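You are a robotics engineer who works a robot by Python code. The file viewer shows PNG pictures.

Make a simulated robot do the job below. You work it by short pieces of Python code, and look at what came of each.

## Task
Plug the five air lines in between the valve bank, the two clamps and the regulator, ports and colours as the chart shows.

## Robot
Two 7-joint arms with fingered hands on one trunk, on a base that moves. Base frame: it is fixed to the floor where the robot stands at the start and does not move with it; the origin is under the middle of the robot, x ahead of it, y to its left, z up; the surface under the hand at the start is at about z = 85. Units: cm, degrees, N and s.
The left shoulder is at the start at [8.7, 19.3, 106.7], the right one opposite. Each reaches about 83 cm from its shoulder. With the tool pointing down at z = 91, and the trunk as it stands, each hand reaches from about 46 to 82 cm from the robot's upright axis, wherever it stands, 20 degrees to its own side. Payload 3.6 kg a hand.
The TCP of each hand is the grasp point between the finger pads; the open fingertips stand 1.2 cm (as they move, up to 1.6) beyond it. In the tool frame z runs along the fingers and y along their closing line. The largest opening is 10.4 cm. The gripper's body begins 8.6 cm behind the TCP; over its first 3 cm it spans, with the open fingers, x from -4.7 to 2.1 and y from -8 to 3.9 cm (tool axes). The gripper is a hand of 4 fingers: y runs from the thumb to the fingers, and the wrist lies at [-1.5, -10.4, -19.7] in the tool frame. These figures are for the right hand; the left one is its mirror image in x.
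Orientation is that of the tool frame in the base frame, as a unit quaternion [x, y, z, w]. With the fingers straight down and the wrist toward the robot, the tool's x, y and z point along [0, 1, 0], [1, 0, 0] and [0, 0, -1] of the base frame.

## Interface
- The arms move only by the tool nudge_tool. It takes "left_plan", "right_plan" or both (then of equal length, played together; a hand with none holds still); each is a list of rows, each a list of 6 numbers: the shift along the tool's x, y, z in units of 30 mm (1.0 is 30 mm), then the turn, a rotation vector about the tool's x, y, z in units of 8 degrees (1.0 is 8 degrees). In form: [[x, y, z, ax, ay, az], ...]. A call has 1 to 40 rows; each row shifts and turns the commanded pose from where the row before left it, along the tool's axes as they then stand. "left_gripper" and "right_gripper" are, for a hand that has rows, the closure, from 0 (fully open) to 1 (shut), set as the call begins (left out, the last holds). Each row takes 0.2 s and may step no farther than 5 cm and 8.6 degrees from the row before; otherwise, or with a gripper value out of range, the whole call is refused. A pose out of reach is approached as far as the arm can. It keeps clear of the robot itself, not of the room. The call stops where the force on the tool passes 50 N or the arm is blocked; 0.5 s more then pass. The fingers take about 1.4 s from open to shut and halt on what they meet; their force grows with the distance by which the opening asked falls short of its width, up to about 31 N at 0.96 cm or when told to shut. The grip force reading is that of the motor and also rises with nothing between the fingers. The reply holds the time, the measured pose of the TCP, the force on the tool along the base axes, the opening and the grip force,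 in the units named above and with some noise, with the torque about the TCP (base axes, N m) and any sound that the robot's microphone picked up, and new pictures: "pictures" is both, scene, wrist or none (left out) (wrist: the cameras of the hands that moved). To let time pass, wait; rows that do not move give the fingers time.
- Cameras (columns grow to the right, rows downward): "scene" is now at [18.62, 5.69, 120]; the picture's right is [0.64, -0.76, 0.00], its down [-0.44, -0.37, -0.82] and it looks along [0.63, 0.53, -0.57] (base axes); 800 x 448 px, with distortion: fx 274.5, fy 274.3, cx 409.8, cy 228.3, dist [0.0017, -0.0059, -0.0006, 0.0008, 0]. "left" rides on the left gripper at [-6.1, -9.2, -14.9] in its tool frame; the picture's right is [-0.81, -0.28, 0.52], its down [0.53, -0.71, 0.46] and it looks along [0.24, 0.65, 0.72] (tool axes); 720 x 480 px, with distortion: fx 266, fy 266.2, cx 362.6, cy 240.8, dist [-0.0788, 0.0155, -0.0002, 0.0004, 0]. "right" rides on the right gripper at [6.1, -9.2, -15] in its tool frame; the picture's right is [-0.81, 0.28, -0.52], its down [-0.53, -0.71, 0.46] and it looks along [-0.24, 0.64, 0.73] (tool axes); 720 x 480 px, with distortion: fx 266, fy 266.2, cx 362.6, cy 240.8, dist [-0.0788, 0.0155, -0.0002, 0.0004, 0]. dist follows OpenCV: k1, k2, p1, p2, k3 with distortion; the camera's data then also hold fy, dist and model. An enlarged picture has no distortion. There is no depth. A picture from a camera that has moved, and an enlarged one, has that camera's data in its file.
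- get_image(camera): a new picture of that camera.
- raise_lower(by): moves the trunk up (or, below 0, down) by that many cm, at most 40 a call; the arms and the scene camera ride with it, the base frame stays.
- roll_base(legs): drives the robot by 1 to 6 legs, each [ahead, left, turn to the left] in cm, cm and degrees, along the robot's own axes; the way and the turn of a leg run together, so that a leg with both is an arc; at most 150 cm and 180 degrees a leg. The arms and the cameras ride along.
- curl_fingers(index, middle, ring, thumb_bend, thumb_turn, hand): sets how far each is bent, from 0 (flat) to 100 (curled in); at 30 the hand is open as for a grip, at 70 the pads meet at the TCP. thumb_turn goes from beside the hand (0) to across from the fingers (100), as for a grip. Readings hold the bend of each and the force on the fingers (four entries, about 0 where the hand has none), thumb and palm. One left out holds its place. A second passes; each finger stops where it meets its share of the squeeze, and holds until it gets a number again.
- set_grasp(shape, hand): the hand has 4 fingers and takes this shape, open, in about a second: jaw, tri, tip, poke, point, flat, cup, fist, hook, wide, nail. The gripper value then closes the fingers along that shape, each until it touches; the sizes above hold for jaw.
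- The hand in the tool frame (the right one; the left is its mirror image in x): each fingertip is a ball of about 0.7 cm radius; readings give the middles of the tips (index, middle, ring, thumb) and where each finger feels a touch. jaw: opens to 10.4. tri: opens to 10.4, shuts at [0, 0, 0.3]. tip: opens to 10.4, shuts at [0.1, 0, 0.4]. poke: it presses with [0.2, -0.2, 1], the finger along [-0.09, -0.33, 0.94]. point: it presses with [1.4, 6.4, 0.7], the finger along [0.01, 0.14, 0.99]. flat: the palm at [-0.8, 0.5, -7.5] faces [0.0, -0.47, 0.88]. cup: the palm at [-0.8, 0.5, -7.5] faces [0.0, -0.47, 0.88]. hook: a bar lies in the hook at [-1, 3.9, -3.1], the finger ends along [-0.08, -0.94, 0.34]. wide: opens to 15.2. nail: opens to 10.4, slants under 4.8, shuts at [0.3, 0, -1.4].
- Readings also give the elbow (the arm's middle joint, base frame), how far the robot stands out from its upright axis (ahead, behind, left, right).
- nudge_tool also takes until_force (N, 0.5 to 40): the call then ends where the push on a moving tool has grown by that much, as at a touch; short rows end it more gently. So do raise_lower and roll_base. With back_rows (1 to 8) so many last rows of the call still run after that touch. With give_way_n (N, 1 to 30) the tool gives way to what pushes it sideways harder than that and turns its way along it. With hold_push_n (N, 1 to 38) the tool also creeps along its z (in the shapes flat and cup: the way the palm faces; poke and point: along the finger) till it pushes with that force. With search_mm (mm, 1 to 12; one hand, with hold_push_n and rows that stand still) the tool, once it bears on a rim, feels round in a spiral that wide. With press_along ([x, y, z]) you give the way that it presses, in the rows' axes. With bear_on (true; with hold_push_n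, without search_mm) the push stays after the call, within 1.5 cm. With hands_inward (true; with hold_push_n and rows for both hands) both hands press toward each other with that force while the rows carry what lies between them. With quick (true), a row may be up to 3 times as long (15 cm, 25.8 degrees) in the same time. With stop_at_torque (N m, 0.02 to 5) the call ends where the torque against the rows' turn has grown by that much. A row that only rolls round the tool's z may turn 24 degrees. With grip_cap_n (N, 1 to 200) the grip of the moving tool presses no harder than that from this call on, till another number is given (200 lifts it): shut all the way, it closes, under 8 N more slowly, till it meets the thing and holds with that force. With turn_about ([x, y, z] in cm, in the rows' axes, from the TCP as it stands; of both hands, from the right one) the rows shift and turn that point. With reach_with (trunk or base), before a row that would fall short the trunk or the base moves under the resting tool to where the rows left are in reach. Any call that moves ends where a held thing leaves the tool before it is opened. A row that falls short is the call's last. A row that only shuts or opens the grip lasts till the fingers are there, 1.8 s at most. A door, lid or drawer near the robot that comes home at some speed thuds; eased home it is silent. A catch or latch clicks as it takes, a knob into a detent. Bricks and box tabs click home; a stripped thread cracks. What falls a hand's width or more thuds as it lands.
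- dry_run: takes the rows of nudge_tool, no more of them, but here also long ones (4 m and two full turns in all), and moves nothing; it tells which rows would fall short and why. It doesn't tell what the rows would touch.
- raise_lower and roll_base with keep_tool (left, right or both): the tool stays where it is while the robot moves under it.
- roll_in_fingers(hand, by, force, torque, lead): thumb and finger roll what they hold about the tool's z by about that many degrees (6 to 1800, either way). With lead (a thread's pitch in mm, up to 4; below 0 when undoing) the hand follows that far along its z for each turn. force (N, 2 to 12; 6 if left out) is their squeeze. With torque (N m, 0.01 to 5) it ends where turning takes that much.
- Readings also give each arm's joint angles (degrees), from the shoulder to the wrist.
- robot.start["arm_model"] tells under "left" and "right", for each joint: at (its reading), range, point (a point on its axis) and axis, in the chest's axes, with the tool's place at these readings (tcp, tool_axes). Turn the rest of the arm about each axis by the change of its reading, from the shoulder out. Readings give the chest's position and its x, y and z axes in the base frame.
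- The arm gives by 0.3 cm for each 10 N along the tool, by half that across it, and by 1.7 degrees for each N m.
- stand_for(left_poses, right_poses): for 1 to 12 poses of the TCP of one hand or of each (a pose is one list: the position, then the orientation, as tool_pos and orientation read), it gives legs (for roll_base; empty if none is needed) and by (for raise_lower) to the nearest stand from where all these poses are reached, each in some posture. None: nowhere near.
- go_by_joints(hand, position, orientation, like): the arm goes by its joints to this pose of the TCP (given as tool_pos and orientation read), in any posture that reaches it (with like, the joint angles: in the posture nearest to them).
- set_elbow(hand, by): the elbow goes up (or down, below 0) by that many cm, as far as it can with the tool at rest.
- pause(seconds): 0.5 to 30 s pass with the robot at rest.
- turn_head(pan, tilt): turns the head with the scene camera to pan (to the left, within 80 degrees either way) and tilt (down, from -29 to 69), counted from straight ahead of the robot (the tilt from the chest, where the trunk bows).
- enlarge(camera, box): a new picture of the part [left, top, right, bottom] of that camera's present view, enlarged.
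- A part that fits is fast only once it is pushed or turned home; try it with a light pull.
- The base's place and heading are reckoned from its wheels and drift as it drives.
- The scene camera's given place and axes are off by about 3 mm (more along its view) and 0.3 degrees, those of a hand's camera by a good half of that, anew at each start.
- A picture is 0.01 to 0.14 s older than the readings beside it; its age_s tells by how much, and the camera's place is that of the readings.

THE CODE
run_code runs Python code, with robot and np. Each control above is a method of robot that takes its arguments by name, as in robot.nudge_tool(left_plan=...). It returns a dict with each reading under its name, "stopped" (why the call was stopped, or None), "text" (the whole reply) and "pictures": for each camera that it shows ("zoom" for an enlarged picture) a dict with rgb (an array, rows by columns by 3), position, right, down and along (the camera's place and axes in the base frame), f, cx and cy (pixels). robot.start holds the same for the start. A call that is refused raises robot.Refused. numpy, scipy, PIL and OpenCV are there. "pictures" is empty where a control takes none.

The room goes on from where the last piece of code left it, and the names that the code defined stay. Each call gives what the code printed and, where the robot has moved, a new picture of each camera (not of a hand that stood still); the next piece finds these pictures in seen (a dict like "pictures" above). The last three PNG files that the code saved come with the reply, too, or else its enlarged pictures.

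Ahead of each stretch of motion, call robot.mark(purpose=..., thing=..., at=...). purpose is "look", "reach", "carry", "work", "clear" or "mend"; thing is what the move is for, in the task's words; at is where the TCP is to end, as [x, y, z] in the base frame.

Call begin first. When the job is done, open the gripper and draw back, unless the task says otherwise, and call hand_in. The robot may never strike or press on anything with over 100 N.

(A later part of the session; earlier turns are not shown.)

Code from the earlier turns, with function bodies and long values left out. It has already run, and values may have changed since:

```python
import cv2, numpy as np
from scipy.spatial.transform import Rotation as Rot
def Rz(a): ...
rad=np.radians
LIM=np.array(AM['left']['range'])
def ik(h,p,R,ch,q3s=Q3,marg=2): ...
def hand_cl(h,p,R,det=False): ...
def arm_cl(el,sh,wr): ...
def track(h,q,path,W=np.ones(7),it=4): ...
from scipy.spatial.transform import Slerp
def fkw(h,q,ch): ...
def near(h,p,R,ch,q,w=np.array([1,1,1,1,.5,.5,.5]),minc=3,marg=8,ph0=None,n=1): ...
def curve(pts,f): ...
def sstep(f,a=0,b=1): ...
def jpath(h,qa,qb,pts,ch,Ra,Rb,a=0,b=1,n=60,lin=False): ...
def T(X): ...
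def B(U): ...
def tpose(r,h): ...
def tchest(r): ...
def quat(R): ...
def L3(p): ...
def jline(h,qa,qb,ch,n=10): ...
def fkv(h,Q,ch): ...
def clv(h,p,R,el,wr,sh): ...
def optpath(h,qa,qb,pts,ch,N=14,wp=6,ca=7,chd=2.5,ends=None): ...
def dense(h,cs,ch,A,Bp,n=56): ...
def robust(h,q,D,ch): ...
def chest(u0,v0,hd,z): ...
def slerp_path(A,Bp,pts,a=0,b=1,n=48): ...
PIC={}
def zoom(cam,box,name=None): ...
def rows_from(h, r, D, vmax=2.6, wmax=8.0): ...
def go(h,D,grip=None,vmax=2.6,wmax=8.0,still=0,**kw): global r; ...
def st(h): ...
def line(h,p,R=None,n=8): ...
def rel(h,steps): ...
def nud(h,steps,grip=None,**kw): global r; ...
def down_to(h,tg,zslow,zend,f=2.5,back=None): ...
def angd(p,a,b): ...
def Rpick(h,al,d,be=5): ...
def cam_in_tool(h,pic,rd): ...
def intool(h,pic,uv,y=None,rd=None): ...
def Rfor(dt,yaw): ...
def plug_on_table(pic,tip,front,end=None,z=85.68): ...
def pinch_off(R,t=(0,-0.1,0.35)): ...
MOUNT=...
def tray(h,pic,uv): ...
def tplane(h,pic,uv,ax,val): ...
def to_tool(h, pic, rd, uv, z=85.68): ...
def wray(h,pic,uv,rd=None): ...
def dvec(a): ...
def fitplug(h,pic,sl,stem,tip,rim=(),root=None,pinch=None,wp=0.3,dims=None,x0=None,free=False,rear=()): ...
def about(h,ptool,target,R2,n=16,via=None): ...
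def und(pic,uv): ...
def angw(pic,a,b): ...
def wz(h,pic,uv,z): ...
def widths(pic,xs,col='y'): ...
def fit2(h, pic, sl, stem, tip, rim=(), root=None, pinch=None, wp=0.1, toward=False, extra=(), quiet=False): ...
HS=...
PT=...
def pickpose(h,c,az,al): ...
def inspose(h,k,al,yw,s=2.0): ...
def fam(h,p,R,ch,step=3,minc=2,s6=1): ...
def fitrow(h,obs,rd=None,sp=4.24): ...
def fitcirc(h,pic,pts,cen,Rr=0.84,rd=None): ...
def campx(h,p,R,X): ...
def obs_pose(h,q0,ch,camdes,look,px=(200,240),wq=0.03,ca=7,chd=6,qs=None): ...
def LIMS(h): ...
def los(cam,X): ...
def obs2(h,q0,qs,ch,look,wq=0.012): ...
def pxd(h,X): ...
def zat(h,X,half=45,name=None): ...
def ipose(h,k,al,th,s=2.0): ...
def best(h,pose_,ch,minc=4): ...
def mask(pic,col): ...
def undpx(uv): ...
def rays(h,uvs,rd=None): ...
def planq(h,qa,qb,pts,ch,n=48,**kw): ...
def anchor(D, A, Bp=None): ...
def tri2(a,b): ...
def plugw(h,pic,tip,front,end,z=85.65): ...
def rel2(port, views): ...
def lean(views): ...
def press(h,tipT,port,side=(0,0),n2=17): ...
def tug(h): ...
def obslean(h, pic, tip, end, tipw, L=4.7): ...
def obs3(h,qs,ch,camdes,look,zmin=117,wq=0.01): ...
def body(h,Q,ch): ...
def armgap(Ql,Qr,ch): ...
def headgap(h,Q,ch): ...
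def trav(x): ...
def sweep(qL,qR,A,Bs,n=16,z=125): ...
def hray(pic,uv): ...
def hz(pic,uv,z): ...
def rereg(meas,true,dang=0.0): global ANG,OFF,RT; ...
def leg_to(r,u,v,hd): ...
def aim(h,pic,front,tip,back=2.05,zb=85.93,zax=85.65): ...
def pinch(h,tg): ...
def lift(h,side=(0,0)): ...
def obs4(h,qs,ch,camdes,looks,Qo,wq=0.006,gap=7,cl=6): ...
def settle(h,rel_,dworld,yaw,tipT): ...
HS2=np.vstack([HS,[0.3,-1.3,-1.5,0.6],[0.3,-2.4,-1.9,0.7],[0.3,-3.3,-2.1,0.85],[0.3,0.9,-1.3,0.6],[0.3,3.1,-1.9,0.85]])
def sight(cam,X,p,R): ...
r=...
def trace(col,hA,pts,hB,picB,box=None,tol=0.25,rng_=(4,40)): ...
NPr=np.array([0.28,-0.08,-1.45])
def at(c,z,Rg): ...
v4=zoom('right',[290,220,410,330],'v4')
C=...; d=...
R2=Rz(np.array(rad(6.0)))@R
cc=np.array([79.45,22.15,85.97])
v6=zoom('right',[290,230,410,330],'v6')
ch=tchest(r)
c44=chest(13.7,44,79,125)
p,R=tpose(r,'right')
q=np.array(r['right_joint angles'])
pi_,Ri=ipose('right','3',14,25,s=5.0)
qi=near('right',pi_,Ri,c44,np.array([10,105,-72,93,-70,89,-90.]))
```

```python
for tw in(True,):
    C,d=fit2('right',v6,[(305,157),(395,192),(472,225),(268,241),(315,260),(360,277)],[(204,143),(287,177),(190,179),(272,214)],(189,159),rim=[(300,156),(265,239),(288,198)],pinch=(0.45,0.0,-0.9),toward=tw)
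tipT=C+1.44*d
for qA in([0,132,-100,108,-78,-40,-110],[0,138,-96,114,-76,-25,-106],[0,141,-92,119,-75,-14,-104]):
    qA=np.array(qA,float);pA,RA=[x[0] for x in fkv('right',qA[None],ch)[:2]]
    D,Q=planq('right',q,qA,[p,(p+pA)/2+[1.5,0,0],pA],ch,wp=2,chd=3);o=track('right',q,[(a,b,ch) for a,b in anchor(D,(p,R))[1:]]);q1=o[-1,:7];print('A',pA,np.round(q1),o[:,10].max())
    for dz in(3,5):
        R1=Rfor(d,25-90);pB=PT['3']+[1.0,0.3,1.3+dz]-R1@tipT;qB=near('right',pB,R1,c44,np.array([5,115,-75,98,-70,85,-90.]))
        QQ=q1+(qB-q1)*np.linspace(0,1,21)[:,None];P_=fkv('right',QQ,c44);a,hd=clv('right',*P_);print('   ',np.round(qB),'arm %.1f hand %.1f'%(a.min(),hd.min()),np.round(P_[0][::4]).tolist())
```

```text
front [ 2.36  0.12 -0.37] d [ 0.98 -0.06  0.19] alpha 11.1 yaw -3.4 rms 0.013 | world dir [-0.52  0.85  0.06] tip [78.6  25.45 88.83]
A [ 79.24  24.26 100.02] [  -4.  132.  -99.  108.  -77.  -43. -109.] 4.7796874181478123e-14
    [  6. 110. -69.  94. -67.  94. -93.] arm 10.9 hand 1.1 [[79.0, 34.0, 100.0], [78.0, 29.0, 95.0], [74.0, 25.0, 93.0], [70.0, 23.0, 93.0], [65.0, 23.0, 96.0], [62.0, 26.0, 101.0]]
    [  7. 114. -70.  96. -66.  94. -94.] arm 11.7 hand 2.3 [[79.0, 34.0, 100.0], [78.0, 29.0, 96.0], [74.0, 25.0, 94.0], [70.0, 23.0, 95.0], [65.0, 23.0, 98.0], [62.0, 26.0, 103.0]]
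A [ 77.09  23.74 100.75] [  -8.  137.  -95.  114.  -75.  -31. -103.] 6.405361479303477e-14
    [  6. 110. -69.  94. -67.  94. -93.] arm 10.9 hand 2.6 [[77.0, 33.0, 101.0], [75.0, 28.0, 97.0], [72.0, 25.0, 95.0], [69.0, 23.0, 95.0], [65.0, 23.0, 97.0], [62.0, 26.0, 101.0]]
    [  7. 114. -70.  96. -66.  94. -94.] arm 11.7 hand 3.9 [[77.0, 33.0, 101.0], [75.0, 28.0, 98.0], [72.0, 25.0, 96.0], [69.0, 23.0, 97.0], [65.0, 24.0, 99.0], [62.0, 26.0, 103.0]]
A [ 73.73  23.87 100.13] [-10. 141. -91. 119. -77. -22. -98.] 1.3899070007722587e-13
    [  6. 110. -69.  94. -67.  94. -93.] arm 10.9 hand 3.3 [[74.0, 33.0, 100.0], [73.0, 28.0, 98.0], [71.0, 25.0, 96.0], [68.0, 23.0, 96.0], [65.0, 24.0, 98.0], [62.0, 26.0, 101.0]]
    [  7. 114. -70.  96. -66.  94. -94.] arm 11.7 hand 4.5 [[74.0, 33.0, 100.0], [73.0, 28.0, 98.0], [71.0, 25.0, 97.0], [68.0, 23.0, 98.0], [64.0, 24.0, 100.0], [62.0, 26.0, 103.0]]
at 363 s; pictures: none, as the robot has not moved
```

```python
c1=chest(13.68,34.37,79.1,131.2)
q0=near('right',p+[0,0,6.3],R,c1,q);print(q0)
for vs in(46,50):
  c2=chest(13.7,vs,79,131.2);print('stand',vs)
  for qA in([-5,136,-96,113,-76,-28,-106],):
    qA=np.array(qA,float);pA,RA=[x[0] for x in fkv('right',qA[None],c1)[:2]]
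    D,Q=planq('right',q0,qA,[p+[0,0,6.3],(p+[0,0,6.3]+pA)/2+[1.5,0,0],pA],c1,wp=2,chd=3);o=track('right',q0,[(a,b,c1) for a,b in D[1:]]);q1=o[-1,:7];print('A',pA,np.round(q1),o[:,10].max())
    for dz in(5,8):
        R1=Rfor(d,25-90);pB=PT['3']+[1.5,0.5,1.3+dz]-R1@tipT;qB=near('right',pB,R1,c2,np.array([-5,110,-75,98,-70,85,-90.]))
        QQ=q1+(qB-q1)*np.linspace(0,1,21)[:,None];P_=fkv('right',QQ,c2);a,hd=clv('right',*P_);print('   ',np.round(qB),'arm %.1f hand %.1f'%(a.min(),hd.min()),np.round(P_[0][::4]).tolist())
  for nm,ps in(('pY2',pickpose('right',(85,28.8,85.9),90,15)),('pB2',pickpose('right',(83.2,65.7,85.9),90,15)),('pR',pickpose('right',(88,44,85.9),90,15)),('3',ipose('right','3',14,25)),('1',ipose('right','1',14,25))):
    o=ik('right',*ps,c2,np.arange(-141,0,1.5),6)
    if o is None: print(nm,'none');continue
    Q,sh,wr=o;c=arm_cl(Q[:,7:],sh,wr)
    for s6 in(1,-1):
      g=(c>5)&(Q[:,5]*s6>5)&(Q[:,1]>60)
      if g.any():
        Qg=Q[g];i=np.abs(Qg[:,0]-10).argmin();print('  ',nm,g.sum(),np.round(Qg[i]).astype(int),'q1 range',np.round([Qg[:,0].min(),Qg[:,0].max()]))
```

```text
[   3.7   102.71 -111.     83.42  -77.17  -60.87 -124.22]
stand 46
A [ 76.94  23.69 106.4 ] [  -6.  136.  -96.  113.  -76.  -29. -106.] 5.783398860650275e-14
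    [ -1. 100. -66.  84. -72. 102. -91.] arm 14.4 hand 4.6 [[77.0, 35.0, 106.0], [76.0, 30.0, 101.0], [73.0, 27.0, 98.0], [69.0, 25.0, 97.0], [66.0, 24.0, 99.0], [62.0, 26.0, 103.0]]
    [ -1. 105. -68.  88. -70. 102. -92.] arm 14.5 hand 6.4 [[77.0, 35.0, 106.0], [75.0, 30.0, 102.0], [73.0, 27.0, 99.0], [69.0, 24.0, 99.0], [65.0, 24.0, 102.0], [62.0, 26.0, 106.0]]
   pY2 69 [   9   85 -119   62  117   43   77   63   36  126] q1 range [-60.  28.]
   pY2 69 [   9   85 -119   62  -63  -43 -103   63   36  126] q1 range [-60.  28.]
   pB2 80 [  10   76  -40   74 -150   36  -63   63   40  122] q1 range [-0. 87.]
   pB2 80 [ 10  76 -40  74  30 -36 117  63  40 122] q1 range [-0. 87.]
   pR 82 [ 10  90 -86  68 131  17  43  63  37 128] q1 range [-58.  67.]
   pR 82 [  10   90  -86   68  -49  -17 -137   63   37  128] q1 range [-58.  67.]
   3 94 [ 10  89 -78  78 -75  96 -89  63  38 128] q1 range [-58.  72.]
   3 94 [ 10  89 -78  78 105 -96  91  63  38 128] q1 range [-58.  72.]
   1 41 [ 28  84 -81  75 -77 109 -83  63  39 125] q1 range [28. 79.]
   1 41 [  28   84  -81   75  103 -109   97   63   39  125] q1 range [28. 79.]
stand 50
A [ 76.94  23.69 106.4 ] [  -6.  136.  -96.  113.  -76.  -29. -106.] 5.783398860650275e-14
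    [ -3. 101. -72.  84. -71.  95. -94.] arm 14.5 hand 5.3 [[77.0, 39.0, 106.0], [76.0, 34.0, 101.0], [73.0, 29.0, 99.0], [70.0, 26.0, 98.0], [66.0, 25.0, 100.0], [62.0, 26.0, 103.0]]
    [ -5. 106. -72.  88. -69.  94. -96.] arm 14.5 hand 7.2 [[77.0, 39.0, 106.0], [76.0, 34.0, 102.0], [73.0, 29.0, 100.0], [69.0, 26.0, 100.0], [66.0, 25.0, 102.0], [62.0, 26.0, 106.0]]
   pY2 70 [  10   79 -134   55  121   51   87   62   39  123] q1 range [-60.  15.]
   pY2 70 [  10   79 -134   55  -59  -51  -93   62   39  123] q1 range [-60.  15.]
   pB2 66 [  10   83  -52   78 -156   31  -47   63   43  125] q1 range [-19.  54.]
   pB2 92 [ 10  83 -52  78  24 -31 133  63  43 125] q1 range [-19.  87.]
   pR 79 [ 10  90 -93  65 119  22  60  63  41 128] q1 range [-60.  58.]
   pR 79 [  10   90  -93   65  -61  -22 -120   63   41  128] q1 range [-60.  58.]
   3 84 [ 10  90 -86  77 -73  89 -92  63  41 128] q1 range [-60.  66.]
   3 84 [ 10  90 -86  77 107 -89  88  63  41 128] q1 range [-60.  66.]
   1 81 [ 10  87 -69  77 -77 104 -85  63  42 127] q1 range [-32.  76.]
   1 81 [  10   87  -69   77  103 -104   95   63   42  127] q1 range [-32.  76.]
at 363 s; pictures: none, as the robot has not moved
```

```python
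from PIL import Image
for cam in('left','right','scene'):
    pp=robot.get_image(camera=cam)['pictures'][cam];Image.fromarray(pp['rgb']).save(f'/tmp/{cam}.png')
print(C,d,tipT, LIM)
```

```text
[ 2.36  0.12 -0.37] [ 0.98 -0.06  0.19] [ 3.77  0.04 -0.09] [[ -66.  170.]
 [ -23.  147.]
 [-147.  147.]
 [   2.  144.]
 [-164.  164.]
 [-115.  115.]
 [-172.  172.]]
at 363 s; pictures: left.png, right.png, scene.png
```

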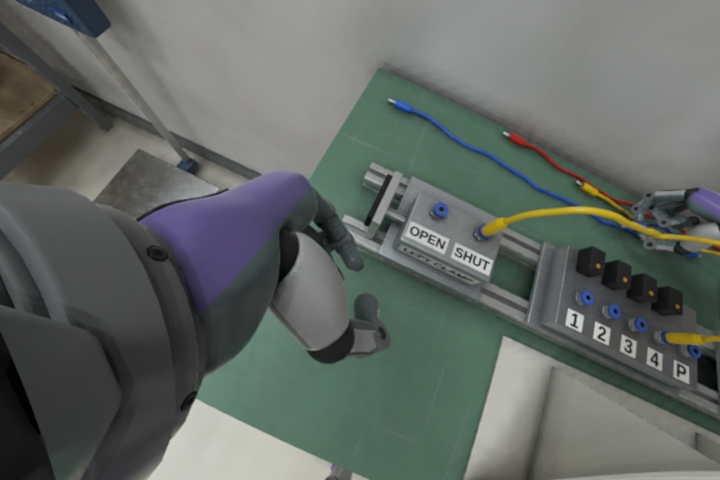

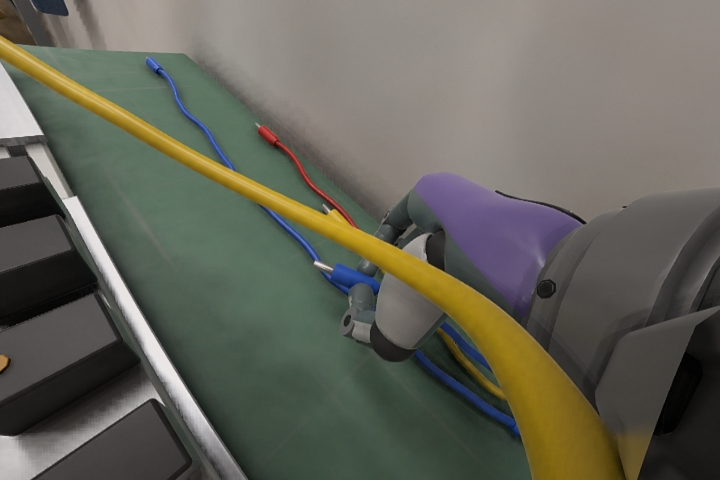

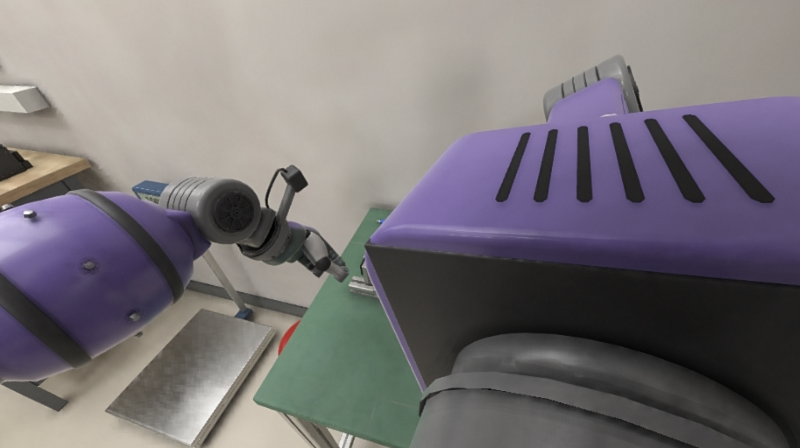

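```python
qL=np.array(r['left_joint angles']);qR=np.array(r['right_joint angles']);ch=tchest(r)
pL,RL=tpose(r,'left')
ch50=chest(13.7,50,79.1,131.2);ch34=chest(13.68,34.37,79.1,131.2)
for c_ in(ch34,chest(13.7,42,79.1,131.2),ch50):
    q=near('left',pL,RL,c_,qL);print(None if q is None else np.round(q))
pB_,RB_=None,None
Rins3=Rfor(d,25-90)
def tcp_for(port,hgt,R): return port+[0,0,hgt]-R@tipT
pI=tcp_for(PT['3'],1.3,Rins3);qI=near('right',pI,Rins3,ch50,np.array([10,90,-86,77,-73,89,-92.]));print('ins',pI,np.round(qI))
for cd in([47,62,120],[48,58,116],[50,52,112],[46,50,116]):
    c_,q=obs4('left',qL,ch50,np.array(cd,float),[PT['3'],PT['1'],[83,69,86],[85,32,86]],qI[None])
    p_,R_,*_=fkv('left',q[None],ch50);cam=p_[0]+R_[0]@MOUNT['left'][0]
    print('   sight',sight(cam,PT['3'],pI,Rins3),'los',los(cam,PT['3']))
```

```text
None
None
None
ins [60.75 25.71 97.61] [ 12.  92. -86.  79. -74.  95. -91.]
[  85.  -15.  -98.   91. -102.   61.  -82.] cost 0.3 tcp [ 46.  61. 102.] cam [ 45.  64. 120.] el [ 11.  80. 124.] [array([662., 356.]), array([609., 312.]), array([451.,  50.]), array([639., 193.])]
   sight (np.float64(1.3468782974203757), np.int64(10)) los 7.083051405577653
[  81.  -15. -103.   89. -107.   53.  -79.] cost 1.5 tcp [47. 60. 99.] cam [ 45.  64. 117.] el [ 11.  80. 122.] [array([663., 376.]), array([611., 329.]), array([450.,  49.]), array([632., 207.])]
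   sight (np.float64(1.6503921782033961), np.int64(10)) los 6.615566178943221
[  73.  -16. -106.   86. -116.   46.  -76.] cost 5.3 tcp [48. 58. 95.] cam [ 45.  63. 112.] el [ 11.  78. 118.] [array([664., 405.]), array([613., 352.]), array([448.,  47.]), array([621., 225.])]
   sight (np.float64(2.0613509072856058), np.int64(10)) los 6.021627983085213
[  80.  -16. -102.   90. -109.   55.  -78.] cost 5.8 tcp [47. 59. 99.] cam [ 45.  63. 117.] el [ 11.  79. 121.] [array([664., 371.]), array([610., 324.]), array([445.,  46.]), array([631., 202.])]
   sight (np.float64(1.6381516223342536), np.int64(10)) los 6.504295331280444
at 363 s; pictures: none, as the robot has not moved
```

```python
qA=np.array([-5,136,-96,113,-76,-28,-106.])
pA,RA,*_=fkv('right',qA[None],ch34);pA,RA=pA[0],RA[0]
robot.mark(purpose='carry',thing='blue air line, free end to bank port 3',at=L3(pI))
r=robot.raise_lower(by=6.3);st('right');st('left');ch=tchest(r);print(ch[0],r['trunk travel left (down, up)'],r['right_touch'])
qR=np.array(r['right_joint angles']);p,R=tpose(r,'right')
D,Q=planq('right',qR,qA,[p,(p+pA)/2+[0.5,0,0],pA],ch);D=anchor(D,(p,R));robust('right',qR,D,ch);print(pA)
```

```text
t 364.4 stop None | p [80.32 22.24 94.29] F [ 0.7  0.3 -0.4] open 0.59 ff 20.5 [17.4, 0.0, 0.0, 0.1, 16.2, 0.1]
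   idx [ 0.45  0.97 -1.35] thb [ 0.34 -1.22 -1.44] q [ -15  102  -97   84  -73  -65 -123] elb [ 64.  26. 135.]
t 364.4 stop None | p [ 49.95  60.17 107.94] F [-0.4 -0.1 -0.1] open 2.08 ff 0.1 [0.0, 0.0, 0.0, 0.0, 0.0, 0.0]
   idx [-0.32  1.72 -1.41] thb [-0.21 -1.81 -1.54] q [  91  -16  -90   62  -83   61 -129] elb [ 12.  64. 128.]
[ 13.59  32.87 131.29] [-53.3, 0.4] [[0.3, 0.61, -0.92], None, None, [0.37, -0.7, -1.1]]
  end [ -21  135  -93  113  -74  -40 -100] [ 58.  36. 149.] min arm 14.9 hand 6.5 maxerr [0. 0.]
  end [ -17  135  -94  113  -74  -37 -102] [ 58.  35. 149.] min arm 14.9 hand 6.5 maxerr [0. 0.]
  end [-30 135 -92 113 -72 -46 -97] [ 59.  38. 147.] min arm 14.9 hand 6.5 maxerr [0. 0.]
[ 76.94  23.69 106.4 ]
at 365 s; pictures: scene, right, left
```

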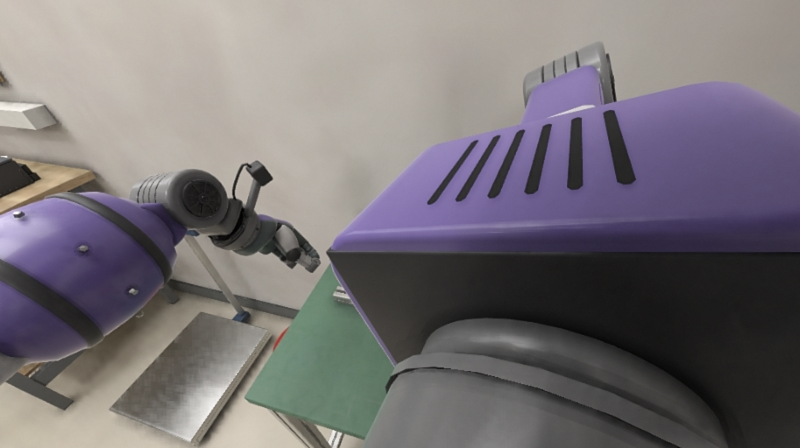

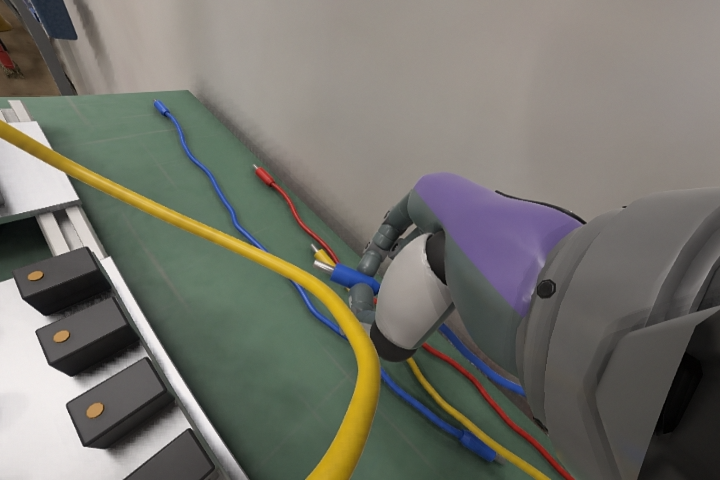

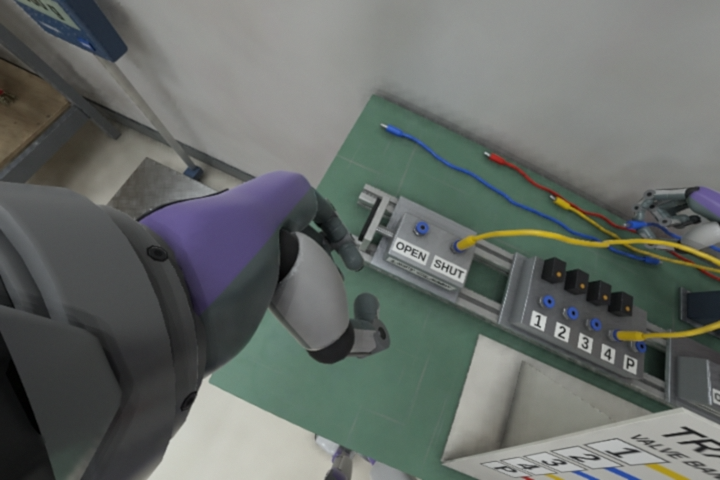

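```python
D,Q=planq('right',qR,qA,[p,[79.8,22.8,101],pA],ch);D=anchor(D,(p,R))
go('right',D)
print(r['right_touch'])
```

```text
t 366.6 stop None | p [ 77.2   23.36 106.53] F [ 0.4  0.1 -0.2] open 0.56 ff 20.0 [17.6, 0.1, 0.1, 0.0, 16.0, 0.1]
   idx [ 0.45  0.97 -1.35] thb [ 0.34 -1.22 -1.44] q [ -20  135  -94  113  -74  -40 -100] elb [ 58.  35. 149.]
[[0.32, 0.5, -1.03], None, None, [0.45, -0.67, -1.1]]
at 367 s; pictures: scene, right
```

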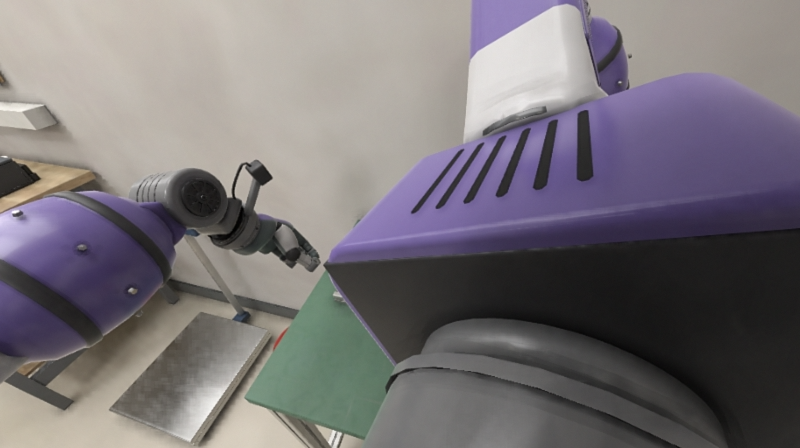

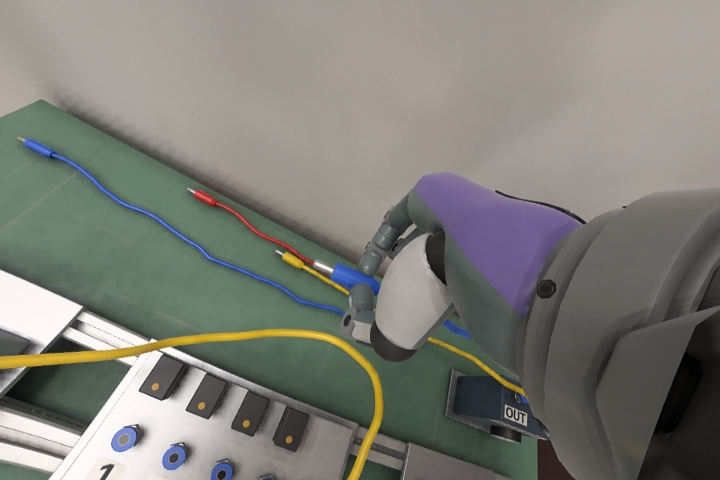

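```python
qR=np.array(r['right_joint angles'])
pB=tcp_for(PT['3'],9,Rins3)
for like in([-5,106,-72,88,-69,94,-96],[-15,106,-65,88,-69,94,-96]):
    qB=near('right',pB,Rins3,ch50,np.array(like,float),w=np.array([3,1,1,1,.5,.5,.5]));print(np.round(qB))
    jline('right',qR,qB,ch50)
print(leg_to(r,13.7,50,79.1))
```

```text
[ -6. 107. -74.  92. -69.  91. -93.]
0.0 [ 77.1  39.3 106.4] [ -20  135  -94  113  -74  -40 -100] [ 58.  51. 149.] arm 20.4 hand 9.3
0.1 [ 76.6  36.  103.8] [ -19  132  -92  111  -73  -27 -100] [ 59.  50. 148.] arm 19.6 hand 9.5
0.2 [ 75.7  32.9 101.8] [-17 129 -90 108 -73 -14 -99] [ 60.  49. 147.] arm 19.0 hand 10.3
0.3 [ 74.3  30.2 100.3] [-16 126 -88 106 -72  -1 -98] [ 60.  48. 146.] arm 18.4 hand 9.4
0.4 [72.6 27.9 99.4] [-14 124 -86 104 -72  12 -98] [ 61.  47. 145.] arm 17.8 hand 8.1
0.5 [70.6 26.1 99.1] [-13 121 -84 102 -71  26 -97] [ 61.  47. 143.] arm 17.3 hand 7.3
0.6 [68.5 24.8 99.4] [-11 118 -82 100 -71  39 -96] [ 62.  46. 142.] arm 16.9 hand 6.5
0.7 [ 66.3  24.1 100.2] [-10 115 -80  98 -70  52 -95] [ 62.  45. 141.] arm 16.5 hand 6.4
0.8 [ 64.2  24.  101.5] [ -9 113 -78  96 -70  65 -95] [ 63.  44. 140.] arm 16.2 hand 7.5
0.9 [ 62.3  24.5 103.2] [ -7 110 -76  94 -69  78 -94] [ 63.  44. 138.] arm 16.0 hand 9.1
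1.0 [ 60.8  25.7 105.3] [ -6 107 -74  92 -69  91 -93] [ 63.  43. 137.] arm 15.7 hand 9.2
[-15. 108. -68.  92. -66.  88. -95.]
0.0 [ 77.1  39.3 106.4] [ -20  135  -94  113  -74  -40 -100] [ 58.  51. 149.] arm 20.4 hand 9.3
0.1 [ 76.7  36.2 103.8] [ -20  132  -91  111  -73  -27 -100] [ 59.  51. 148.] arm 19.6 hand 9.4
0.2 [ 75.8  33.3 101.7] [-19 129 -88 108 -72 -14 -99] [ 60.  50. 147.] arm 18.9 hand 10.1
0.3 [ 74.6  30.6 100.3] [-19 127 -86 106 -71  -2 -99] [ 60.  49. 145.] arm 18.3 hand 9.5
0.4 [72.9 28.3 99.4] [-18 124 -83 104 -71  11 -98] [ 61.  49. 144.] arm 17.7 hand 8.1
0.5 [71.  26.5 99.2] [-18 121 -81 102 -70  24 -97] [ 62.  48. 143.] arm 17.2 hand 7.3
0.6 [68.9 25.2 99.4] [-17 119 -78 100 -69  37 -97] [ 62.  47. 142.] arm 16.8 hand 6.8
0.7 [ 66.7  24.4 100.3] [-17 116 -75  98 -68  50 -96] [ 62.  47. 141.] arm 16.5 hand 6.6
0.8 [ 64.5  24.2 101.5] [-16 113 -73  96 -67  62 -96] [ 63.  46. 140.] arm 16.2 hand 7.5
0.9 [ 62.5  24.7 103.3] [-16 111 -70  94 -67  75 -95] [ 63.  45. 138.] arm 15.9 hand 9.1
1.0 [ 60.8  25.7 105.3] [-15 108 -68  92 -66  88 -95] [ 63.  45. 137.] arm 15.7 hand 9.2
[15.347061255348425, 2.9362666654553453, 0.0]
at 367 s; pictures: none, as the robot has not moved
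```

```python
qB0=near('right',pB,Rins3,ch50,np.array([-6,107,-74,92,-69,91,-93.]))
def tipline(qa,qb,ch_,n=10):
    Q=qa+(qb-qa)*np.linspace(0,1,n+1)[:,None];p_,R_,el,wr,sh=fkv('right',Q,ch_);a,hd=clv('right',p_,R_,el,wr,sh)
    for i in range(n+1): print(np.round(Q[i]).astype(int),np.round(p_[i],1),'tip',np.round(p_[i]+R_[i]@tipT,1),'%.1f %.1f'%(a[i],hd[i]))
qm=qR+(qB0-qR)*0.68;pm,Rm,*_=fkv('right',qm[None],ch50)
pB2=np.array([67.5,28,109.]);qB2=near('right',pB2,Rm[0],ch50,qm,w=np.array([2,1,1,1,.5,.5,.5]));tipline(qR,qB2,ch50)
D2,Q2=planq('right',qB2,qI,[pB2,[63.3,26.6,106.5],[61,25.8,101.5],pI],ch50);robust('right',qB2,D2,ch50)
for i in range(0,49,6): print(np.round(Q2[i]),np.round(D2[i][0]+D2[i][1]@tipT,1))
```

```text
[ -20  135  -94  113  -74  -40 -100] [ 77.1  39.3 106.4] tip [ 77.2  43.  106.9] 20.4 9.3
[ -19  134  -92  112  -73  -31 -101] [ 77.3  37.3 105.5] tip [ 77.6  41.1 105.6] 20.0 9.0
[ -19  134  -90  111  -71  -21 -101] [ 77.1  35.5 104.8] tip [ 77.8  39.2 104.6] 19.6 9.1
[ -18  134  -89  110  -70  -12 -102] [ 76.7  33.8 104.4] tip [ 77.6  37.4 103.8] 19.2 9.4
[ -17  133  -87  109  -68   -3 -103] [ 76.   32.2 104.3] tip [ 77.1  35.7 103.3] 18.8 9.9
[ -16  133  -86  108  -67    7 -103] [ 75.1  30.8 104.5] tip [ 76.4  34.1 103.1] 18.4 10.6
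[ -15  133  -84  108  -66   16 -104] [ 73.9  29.7 104.9] tip [ 75.3  32.7 103.2] 18.0 11.4
[ -14  133  -83  107  -64   25 -104] [ 72.5  28.8 105.5] tip [ 74.   31.6 103.5] 17.6 12.3
[ -13  132  -81  106  -63   35 -105] [ 70.9  28.2 106.4] tip [ 72.5  30.7 104.1] 17.3 13.4
[ -12  132  -80  105  -62   44 -106] [ 69.3  27.9 107.6] tip [ 70.9  30.1 105. ] 16.9 14.4
[ -11  132  -78  104  -60   53 -106] [ 67.5  28.  109. ] tip [ 69.1  29.9 106.1] 16.5 14.0
  end [-22  93 -54  79 -72  93 -91] [ 64.  42. 129.] min arm 11.0 hand 2.8 maxerr [0. 0.]
  end [-15  93 -61  79 -73  94 -91] [ 64.  42. 129.] min arm 10.9 hand 2.8 maxerr [0. 0.]
  end [-66 100 -20  79 -63  86 -95] [ 64.  46. 129.] min arm 11.2 hand 2.8 maxerr [0. 0.]
[ -11.  132.  -78.  104.  -60.   53. -106.] [ 69.1  29.9 106.1]
[  -8.  128.  -78.  103.  -61.   60. -105.] [ 67.3  29.  105.2]
[  -5.  124.  -79.  101.  -62.   66. -103.] [ 65.7  28.3 104.2]
[  -2.  119.  -80.   98.  -63.   72. -101.] [ 64.4  27.7 102.9]
[  1. 114. -81.  95. -65.  77. -99.] [ 63.3  27.1 101.3]
[  4. 109. -82.  92. -67.  82. -97.] [62.4 26.7 99.5]
[  6. 103. -83.  88. -69.  87. -95.] [61.9 26.3 97.6]
[  9.  98. -84.  84. -72.  91. -93.] [61.7 26.1 95.8]
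[ 12.  92. -86.  79. -74.  95. -91.] [61.6 25.8 93.9]
at 367 s; pictures: none, as the robot has not moved
```

```python
r=robot.roll_base(legs=[leg_to(r,13.7,50,79.1)]);st('right');ch=tchest(r);print(ch[0],r['robot x, y, heading'],r['right_touch'])
F=np.linalg.norm(r['right_contact_force'])
if r['stopped'] is None and F<4:
    qR=np.array(r['right_joint angles']);qB2=near('right',pB2,Rm[0],ch,qB2,w=np.array([2,1,1,1,.5,.5,.5]));print(np.round(qB2))
    pp=robot.get_image(camera='right')['pictures']['right'];PIC['r50']=pp;r50=r;Image.fromarray(pp['rgb']).save('/tmp/r50.png')
    r=robot.go_by_joints(hand='right',position=L3(pB2),orientation=quat(Rm[0]),like=[float(a) for a in qB2]);st('right');print(r['right_touch'])
```

```text
t 368.4 stop None | p [ 77.31  39.71 106.44] F [0.3 0.7 0.7] open 0.56 ff 20.7 [17.6, 0.0, 0.0, 0.0, 16.1, 0.0]
   idx [ 0.45  0.97 -1.35] thb [ 0.34 -1.22 -1.44] q [ -20  135  -94  112  -74  -40 -100] elb [ 58.  52. 149.]
[ 13.48  48.8  131.25] [5.47, 52.88, 89.4] [[0.22, 0.45, -1.02], None, None, [0.31, -0.75, -1.08]]
[  -7.  131.  -80.  104.  -63.   55. -105.]
t 371.0 stop None | p [ 67.56  28.03 108.96] F [ 0.4 -0.2 -0.2] open 0.54 ff 19.9 [17.3, 0.0, 0.0, 0.1, 16.2, 0.0]
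   idx [ 0.45  0.97 -1.35] thb [ 0.34 -1.22 -1.44] q [  -7  131  -80  105  -63   55 -104] elb [ 59.  48. 149.]
[[0.31, 0.52, -1.12], None, None, [0.41, -0.67, -1.16]]
at 371 s; pictures: scene, right, left, r50.png
```

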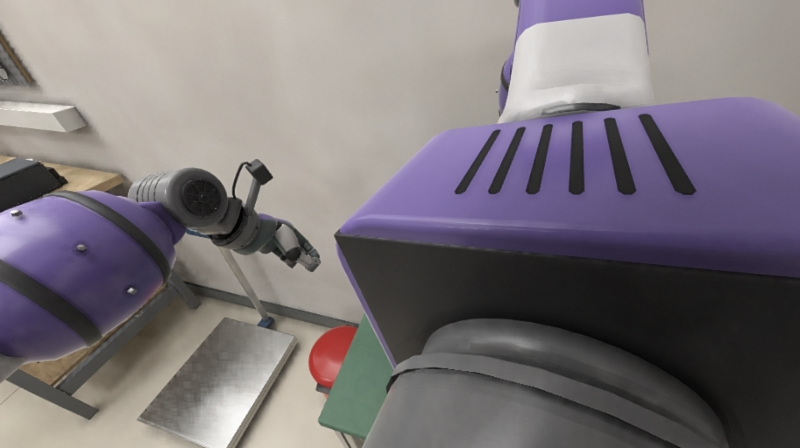

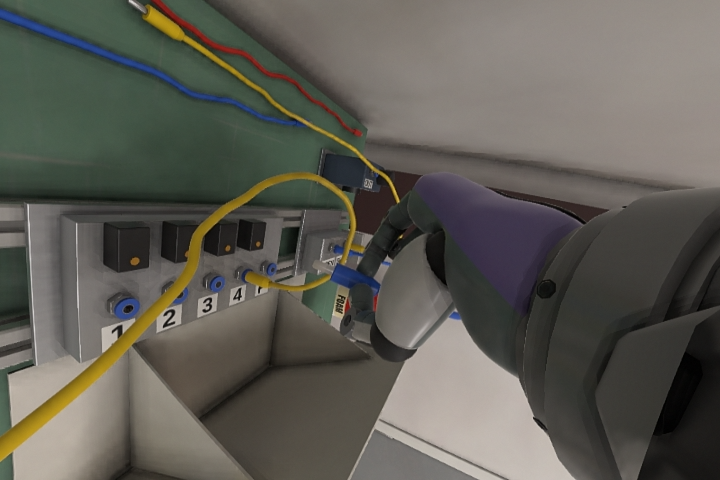

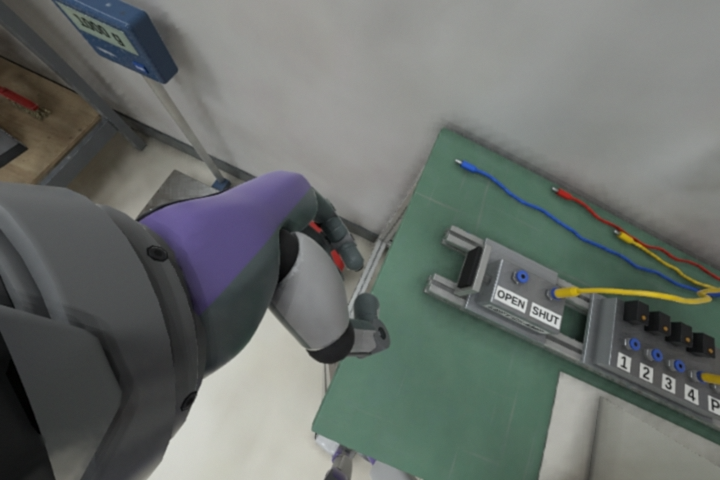

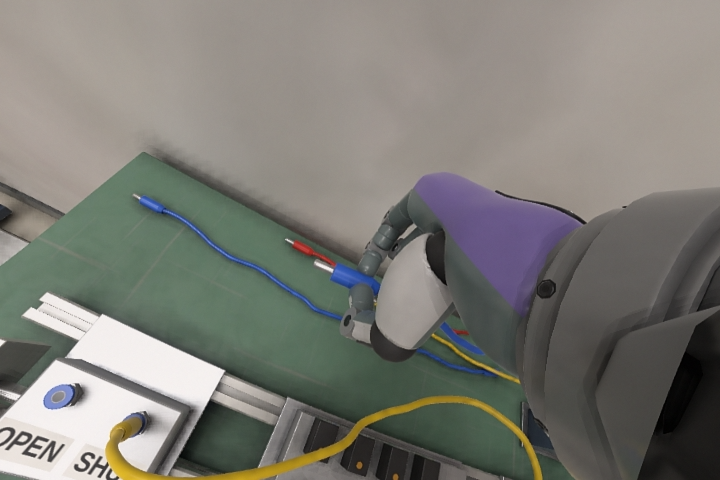

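```python
zoom('right',[100,230,280,350],'bank');zoom('right',[290,230,410,330],'hold')
print([np.round(pxd('right',PT[k])) for k in '1234P'])
```

```text
[array([123., 317.]), array([176., 302.]), array([216., 291.]), array([247., 283.]), array([271., 276.])]
at 372 s; pictures: 455_zoom.png, 456_zoom.png
```

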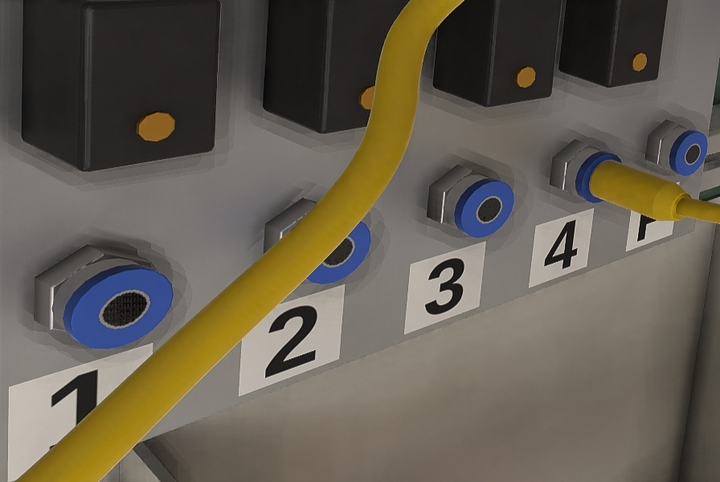

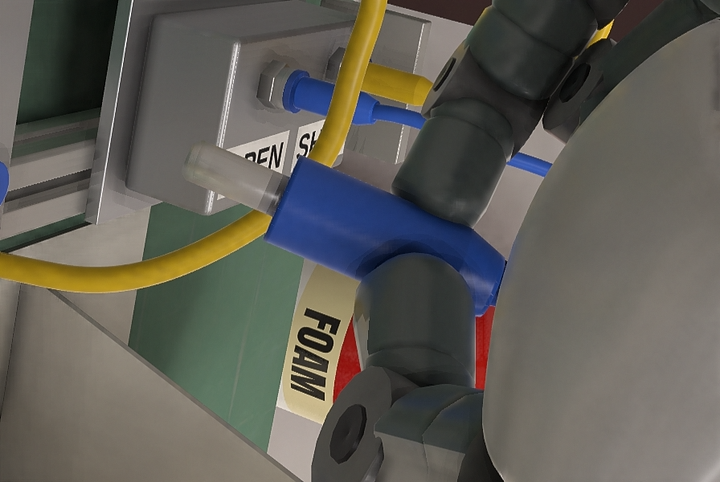

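```python
for k,uv in(('1',(125,308)),('3',(489,209)),('P',(692,154))):
    X=wz('right',PIC['bank'],uv,92.63);print(k,X,X-PT[k])
C1,d1=fit2('right',PIC['hold'],[(308,159),(350,176),(390,193),(270,243),(315,261),(357,278)],[(215,146),(250,161),(283,176),(200,184),(235,199),(268,213)],(194,162),rim=[(300,158),(283,196),(265,236)],pinch=(0.45,0,-0.9),toward=False)
C2,d2=fit2('right',PIC['hold'],[(308,159),(350,176),(390,193),(270,243),(315,261),(357,278)],[(215,146),(250,161),(283,176),(200,184),(235,199),(268,213)],(194,162),rim=[(300,158),(283,196),(265,236)],pinch=(0.45,0,-0.9),toward=True)
```

```text
1 [62.11 34.04 92.63] [ 0.45 -0.26  0.  ]
3 [62.18 25.7  92.63] [ 0.58 -0.12  0.  ]
P [62.23 17.39 92.63] [0.71 0.05 0.  ]
front [ 2.28  0.25 -0.16] d [0.94 0.05 0.34] alpha 19.8 yaw 2.8 rms 0.013 | world dir [ 0.18  0.27 -0.94] tip [ 68.98  29.43 105.89]
front [ 2.32  0.2  -0.22] d [ 0.97 -0.02  0.23] alpha 13.4 yaw -1.2 rms 0.017 | world dir [ 0.22  0.39 -0.89] tip [ 69.07  29.67 105.97]
at 372 s; pictures: none, as the robot has not moved
```

```python
rereg([62.17,25.71,92.63],[61.6,25.85,92.63]);ch=tchest(r)
print(HS,HS2)
zoom('left',[520,240,720,400],'lo')
```

```text
[[  6.2  -10.1  -16.     1.7 ]
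 [  6.4  -11.5  -18.     0.8 ]
 [  3.5   -8.3  -15.2    0.8 ]
 [ -1.5  -10.4  -19.7    4.6 ]
 [ -1.5   -6.6  -14.6    3.9 ]
 [ -0.9   -3.8  -11.8    3.2 ]
 [ -0.7   -0.5   -9.5    2.8 ]
 [ -0.7    2.    -8.     2.3 ]
 [  0.6   -3.    -7.3    1.8 ]
 [  0.4   -3.9   -5.     1.25]
 [  0.25  -4.    -2.5    1.  ]
 [  0.4    4.2   -4.     1.  ]
 [  0.35   2.6   -2.1    0.85]
 [ -2.6    3.2   -4.3    1.  ]
 [ -2.6    0.    -4.5    0.95]
 [ -0.9    3.4   -3.6    1.  ]
 [ -0.9    0.3   -3.7    0.9 ]] [[  6.2  -10.1  -16.     1.7 ]
 [  6.4  -11.5  -18.     0.8 ]
 [  3.5   -8.3  -15.2    0.8 ]
 [ -1.5  -10.4  -19.7    4.6 ]
 [ -1.5   -6.6  -14.6    3.9 ]
 [ -0.9   -3.8  -11.8    3.2 ]
 [ -0.7   -0.5   -9.5    2.8 ]
 [ -0.7    2.    -8.     2.3 ]
 [  0.6   -3.    -7.3    1.8 ]
 [  0.4   -3.9   -5.     1.25]
 [  0.25  -4.    -2.5    1.  ]
 [  0.4    4.2   -4.     1.  ]
 [  0.35   2.6   -2.1    0.85]
 [ -2.6    3.2   -4.3    1.  ]
 [ -2.6    0.    -4.5    0.95]
 [ -0.9    3.4   -3.6    1.  ]
 [ -0.9    0.3   -3.7    0.9 ]
 [  0.3   -1.3   -1.5    0.6 ]
 [  0.3   -2.4   -1.9    0.7 ]
 [  0.3   -3.3   -2.1    0.85]
 [  0.3    0.9   -1.3    0.6 ]
 [  0.3    3.1   -1.9    0.85]]
at 372 s; pictures: 457_zoom.png
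```

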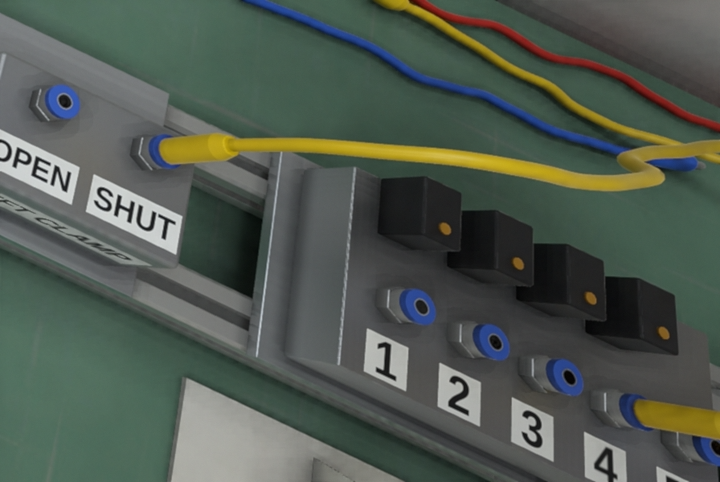

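```python
pl=robot.get_image(camera='left')['pictures']['left']
trace('y','right',[(10,438),(60,398),(110,358),(160,305),(190,268),(198,235),(220,213),(250,193),(280,178),(310,177),(340,192),(352,225),(345,260),(320,282)],'left',pl,box=(570,275,720,320),tol=0.25)
pI=tcp_for(PT['3'],1.3,Rins3)
for nm,X in(('cam',HS[0,:3]),('wrist',HS[3,:3]),('palm',HS[5,:3]),('thumbbase',HS[8,:3]),('thumb',HS[10,:3]),('idx',HS[11,:3])): print(nm,np.round(pI+Rins3@X,1))
```

```text
(10, 438) [array([ 65.6,  42.8, 105.4]), array([ 65.1,  42.7, 104.9]), array([ 64.2,  42.5, 103.8])]
(60, 398) [array([ 65.3,  41.6, 104.3])]
(110, 358) [array([ 66.4,  40.5, 104.8]), array([ 65.5,  39.9, 103.5])]
(160, 305) [array([ 67.5,  38.3, 104. ]), array([ 66.6,  37.5, 102.5])]
(190, 268) [array([ 68.4,  36.4, 103. ]), array([ 67.7,  35.2, 101.4])]
(198, 235) [array([ 69.2,  33.9, 100. ])]
(220, 213) [array([70.4, 31.5, 98.8])]
(250, 193) [array([72. , 29.4, 99.2])]
(280, 178) []
(310, 177) []
(340, 192) []
(352, 225) []
(345, 260) []
(320, 282) []
cam [71.9 41.8 94. ]
wrist [ 73.5  43.4 102.2]
palm [ 69.4  34.1 100.5]
thumbbase [66.1 31.5 98.2]
thumb [61.3 30.4 97.6]
idx [66.1 23.6 98.2]
at 372 s; pictures: none, as the robot has not moved
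```

```python
def rows_n(D,n,vmax=2.6,wmax=8.0):
    P=np.array([x[0] for x in D]);Rs=Rot.from_matrix(np.array([x[1] for x in D]))
    ds=np.linalg.norm(np.diff(P,axis=0),axis=1)/vmax;da=np.degrees((Rs[:-1].inv()*Rs[1:]).magnitude())/wmax
    s=np.r_[0,np.cumsum(np.maximum(np.maximum(ds,da),1e-6))];S_=s[-1];w=np.ones(n)
    if n>4: w[0]=w[-1]=0.4;w[1]=w[-2]=0.8
    ss=np.minimum(np.cumsum(w)/w.sum()*S_,S_);sl=Slerp(s,Rs);p,R=D[0];rows=[]
    for x in ss:
        p2=np.array([np.interp(x,s,P[:,i]) for i in range(3)]);R2=sl(x).as_matrix()
        rows.append([float(a) for a in np.r_[R.T@(p2-p)/3,np.degrees(Rot.from_matrix(R.T@R2).as_rotvec())/8]]);p,R=p2,R2
    return rows
def go2(DR,DL,gR=None,gL=None,vmax=2.6,wmax=8.0,still=0,**kw):
    global r
    n=max(len(rows_from('right',r,DR,vmax,wmax)),len(rows_from('left',r,DL,vmax,wmax)))
    a=dict(right_plan=rows_n(DR,n,vmax,wmax)+[[0.]*6]*still,left_plan=rows_n(DL,n,vmax,wmax)+[[0.]*6]*still)
    if gR is not None:a['right_gripper']=gR
    if gL is not None:a['left_gripper']=gL
    r=robot.nudge_tool(**a,**kw);st('right');st('left');return r
d=(d1+d2+np.array([0.98,-0.06,0.19]))/3;d/=np.linalg.norm(d);C=(C1+C2+np.array([2.36,0.12,-0.37]))/3;tipT=C+1.44*d;print(d,tipT)
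Rins3=Rfor(d,25-90);pI=tcp_for(PT['3'],1.4,Rins3)
qL=np.array(r['left_joint angles']);qR=np.array(r['right_joint angles']);p,R=tpose(r,'right')
qI=near('right',pI,Rins3,ch,np.array([0,92,-75,79,-73,93,-91.]))
DR,Q=planq('right',qR,qI,[p,[63.0,26.8,106.5],[60.8,25.8,101.5],pI],ch);DR=anchor(DR,(p,R),(pI,Rins3));robust('right',qR,DR,ch)
print(np.round(hand_cl('right',pI-[0,0,2.85],Rins3,True),1))
c_,qO=obs4('left',np.array([81,-15,-103,89,-107,53,-79.]),ch,np.array([46,60,116.]),[PT['3']+[0,0,3],PT['1'],[83,69,86]],qI[None])
pl_,Rl_=tpose(r,'left');pO,RO_,*_=fkv('left',qO[None],ch);pO,RO_=pO[0],RO_[0];print(pl_,qL)
DL,QL=planq('left',qL,qO,[pl_,(pl_+pO)/2,pO],ch);DL=anchor(DL,(pl_,Rl_));robust('left',qL,DL,ch)
```

```text
[ 0.97 -0.01  0.25] [3.71 0.18 0.12]
  end [-18  97 -62  82 -69  86 -93] [ 63.  43. 131.] min arm 12.2 hand 3.5 maxerr [0. 0.]
  end [-11  96 -67  82 -70  87 -93] [ 63.  43. 131.] min arm 12.2 hand 3.5 maxerr [0. 0.]
  end [-57 103 -34  82 -58  77 -97] [ 64.  48. 131.] min arm 12.4 hand 3.5 maxerr [0. 0.]
[3.9 5.3 4.8 7.2 3.1 1.9 1.5 1.6 0.6 1.1 1.5 0.9 0.9 3.8 4.  2.  2.2]
[  83.  -15. -105.   90. -104.   48.  -77.] cost 0.9 tcp [47. 59. 99.] cam [ 44.  64. 117.] el [ 10.  80. 122.] [array([663., 383.]), array([586., 328.]), array([450.,  49.])]
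[ 49.15  76.52 108.11] [  91.6  -16.   -89.8   62.   -82.7   61.3 -128.5]
  end [  83  -15 -105   90 -104   48  -76] [ 10.  80. 123.] min arm 27.9 hand 8.7 maxerr [0. 0.]
  end [  86  -16 -107   90 -102   45  -76] [ 11.  80. 124.] min arm 28.1 hand 8.7 maxerr [0. 0.]
  end [  87  -17 -108   90 -101   43  -75] [ 11.  80. 124.] min arm 28.3 hand 8.7 maxerr [0. 0.]
at 372 s; pictures: none, as the robot has not moved
```

```python
robot.mark(purpose='carry',thing='blue air line, free end to bank port 3',at=L3(pI))
go2(DR,DL,vmax=2.2,wmax=7,still=1);print(r['right_touch'])
zat('left',PT['3']+[0,0,2.5],45,'o3');zoom('right',[255,215,390,305],'p3')
```

```text
t 374.5 stop None | p [60.63 25.65 97.65] F [ 1.4  0.4 -1. ] open 0.54 ff 20.1 [17.4, 0.0, 0.0, 0.1, 16.5, 0.0]
   idx [ 0.45  0.97 -1.35] thb [ 0.34 -1.22 -1.44] q [-18  97 -62  82 -69  86 -93] elb [ 63.  43. 131.]
t 374.5 stop None | p [46.61 59.53 98.96] F [-0.  -0.1  0.2] open 2.08 ff 0.2 [0.0, 0.0, 0.0, 0.0, 0.0, 0.1]
   idx [-0.32  1.72 -1.41] thb [-0.21 -1.81 -1.54] q [  68  -13  -93   90 -116   63  -83] elb [  9.  78. 116.]
[[0.34, 0.52, -1.1], None, None, [0.43, -0.59, -1.14]]
at 375 s; pictures: scene, right, left, 460_zoom.png, 461_zoom.png
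```

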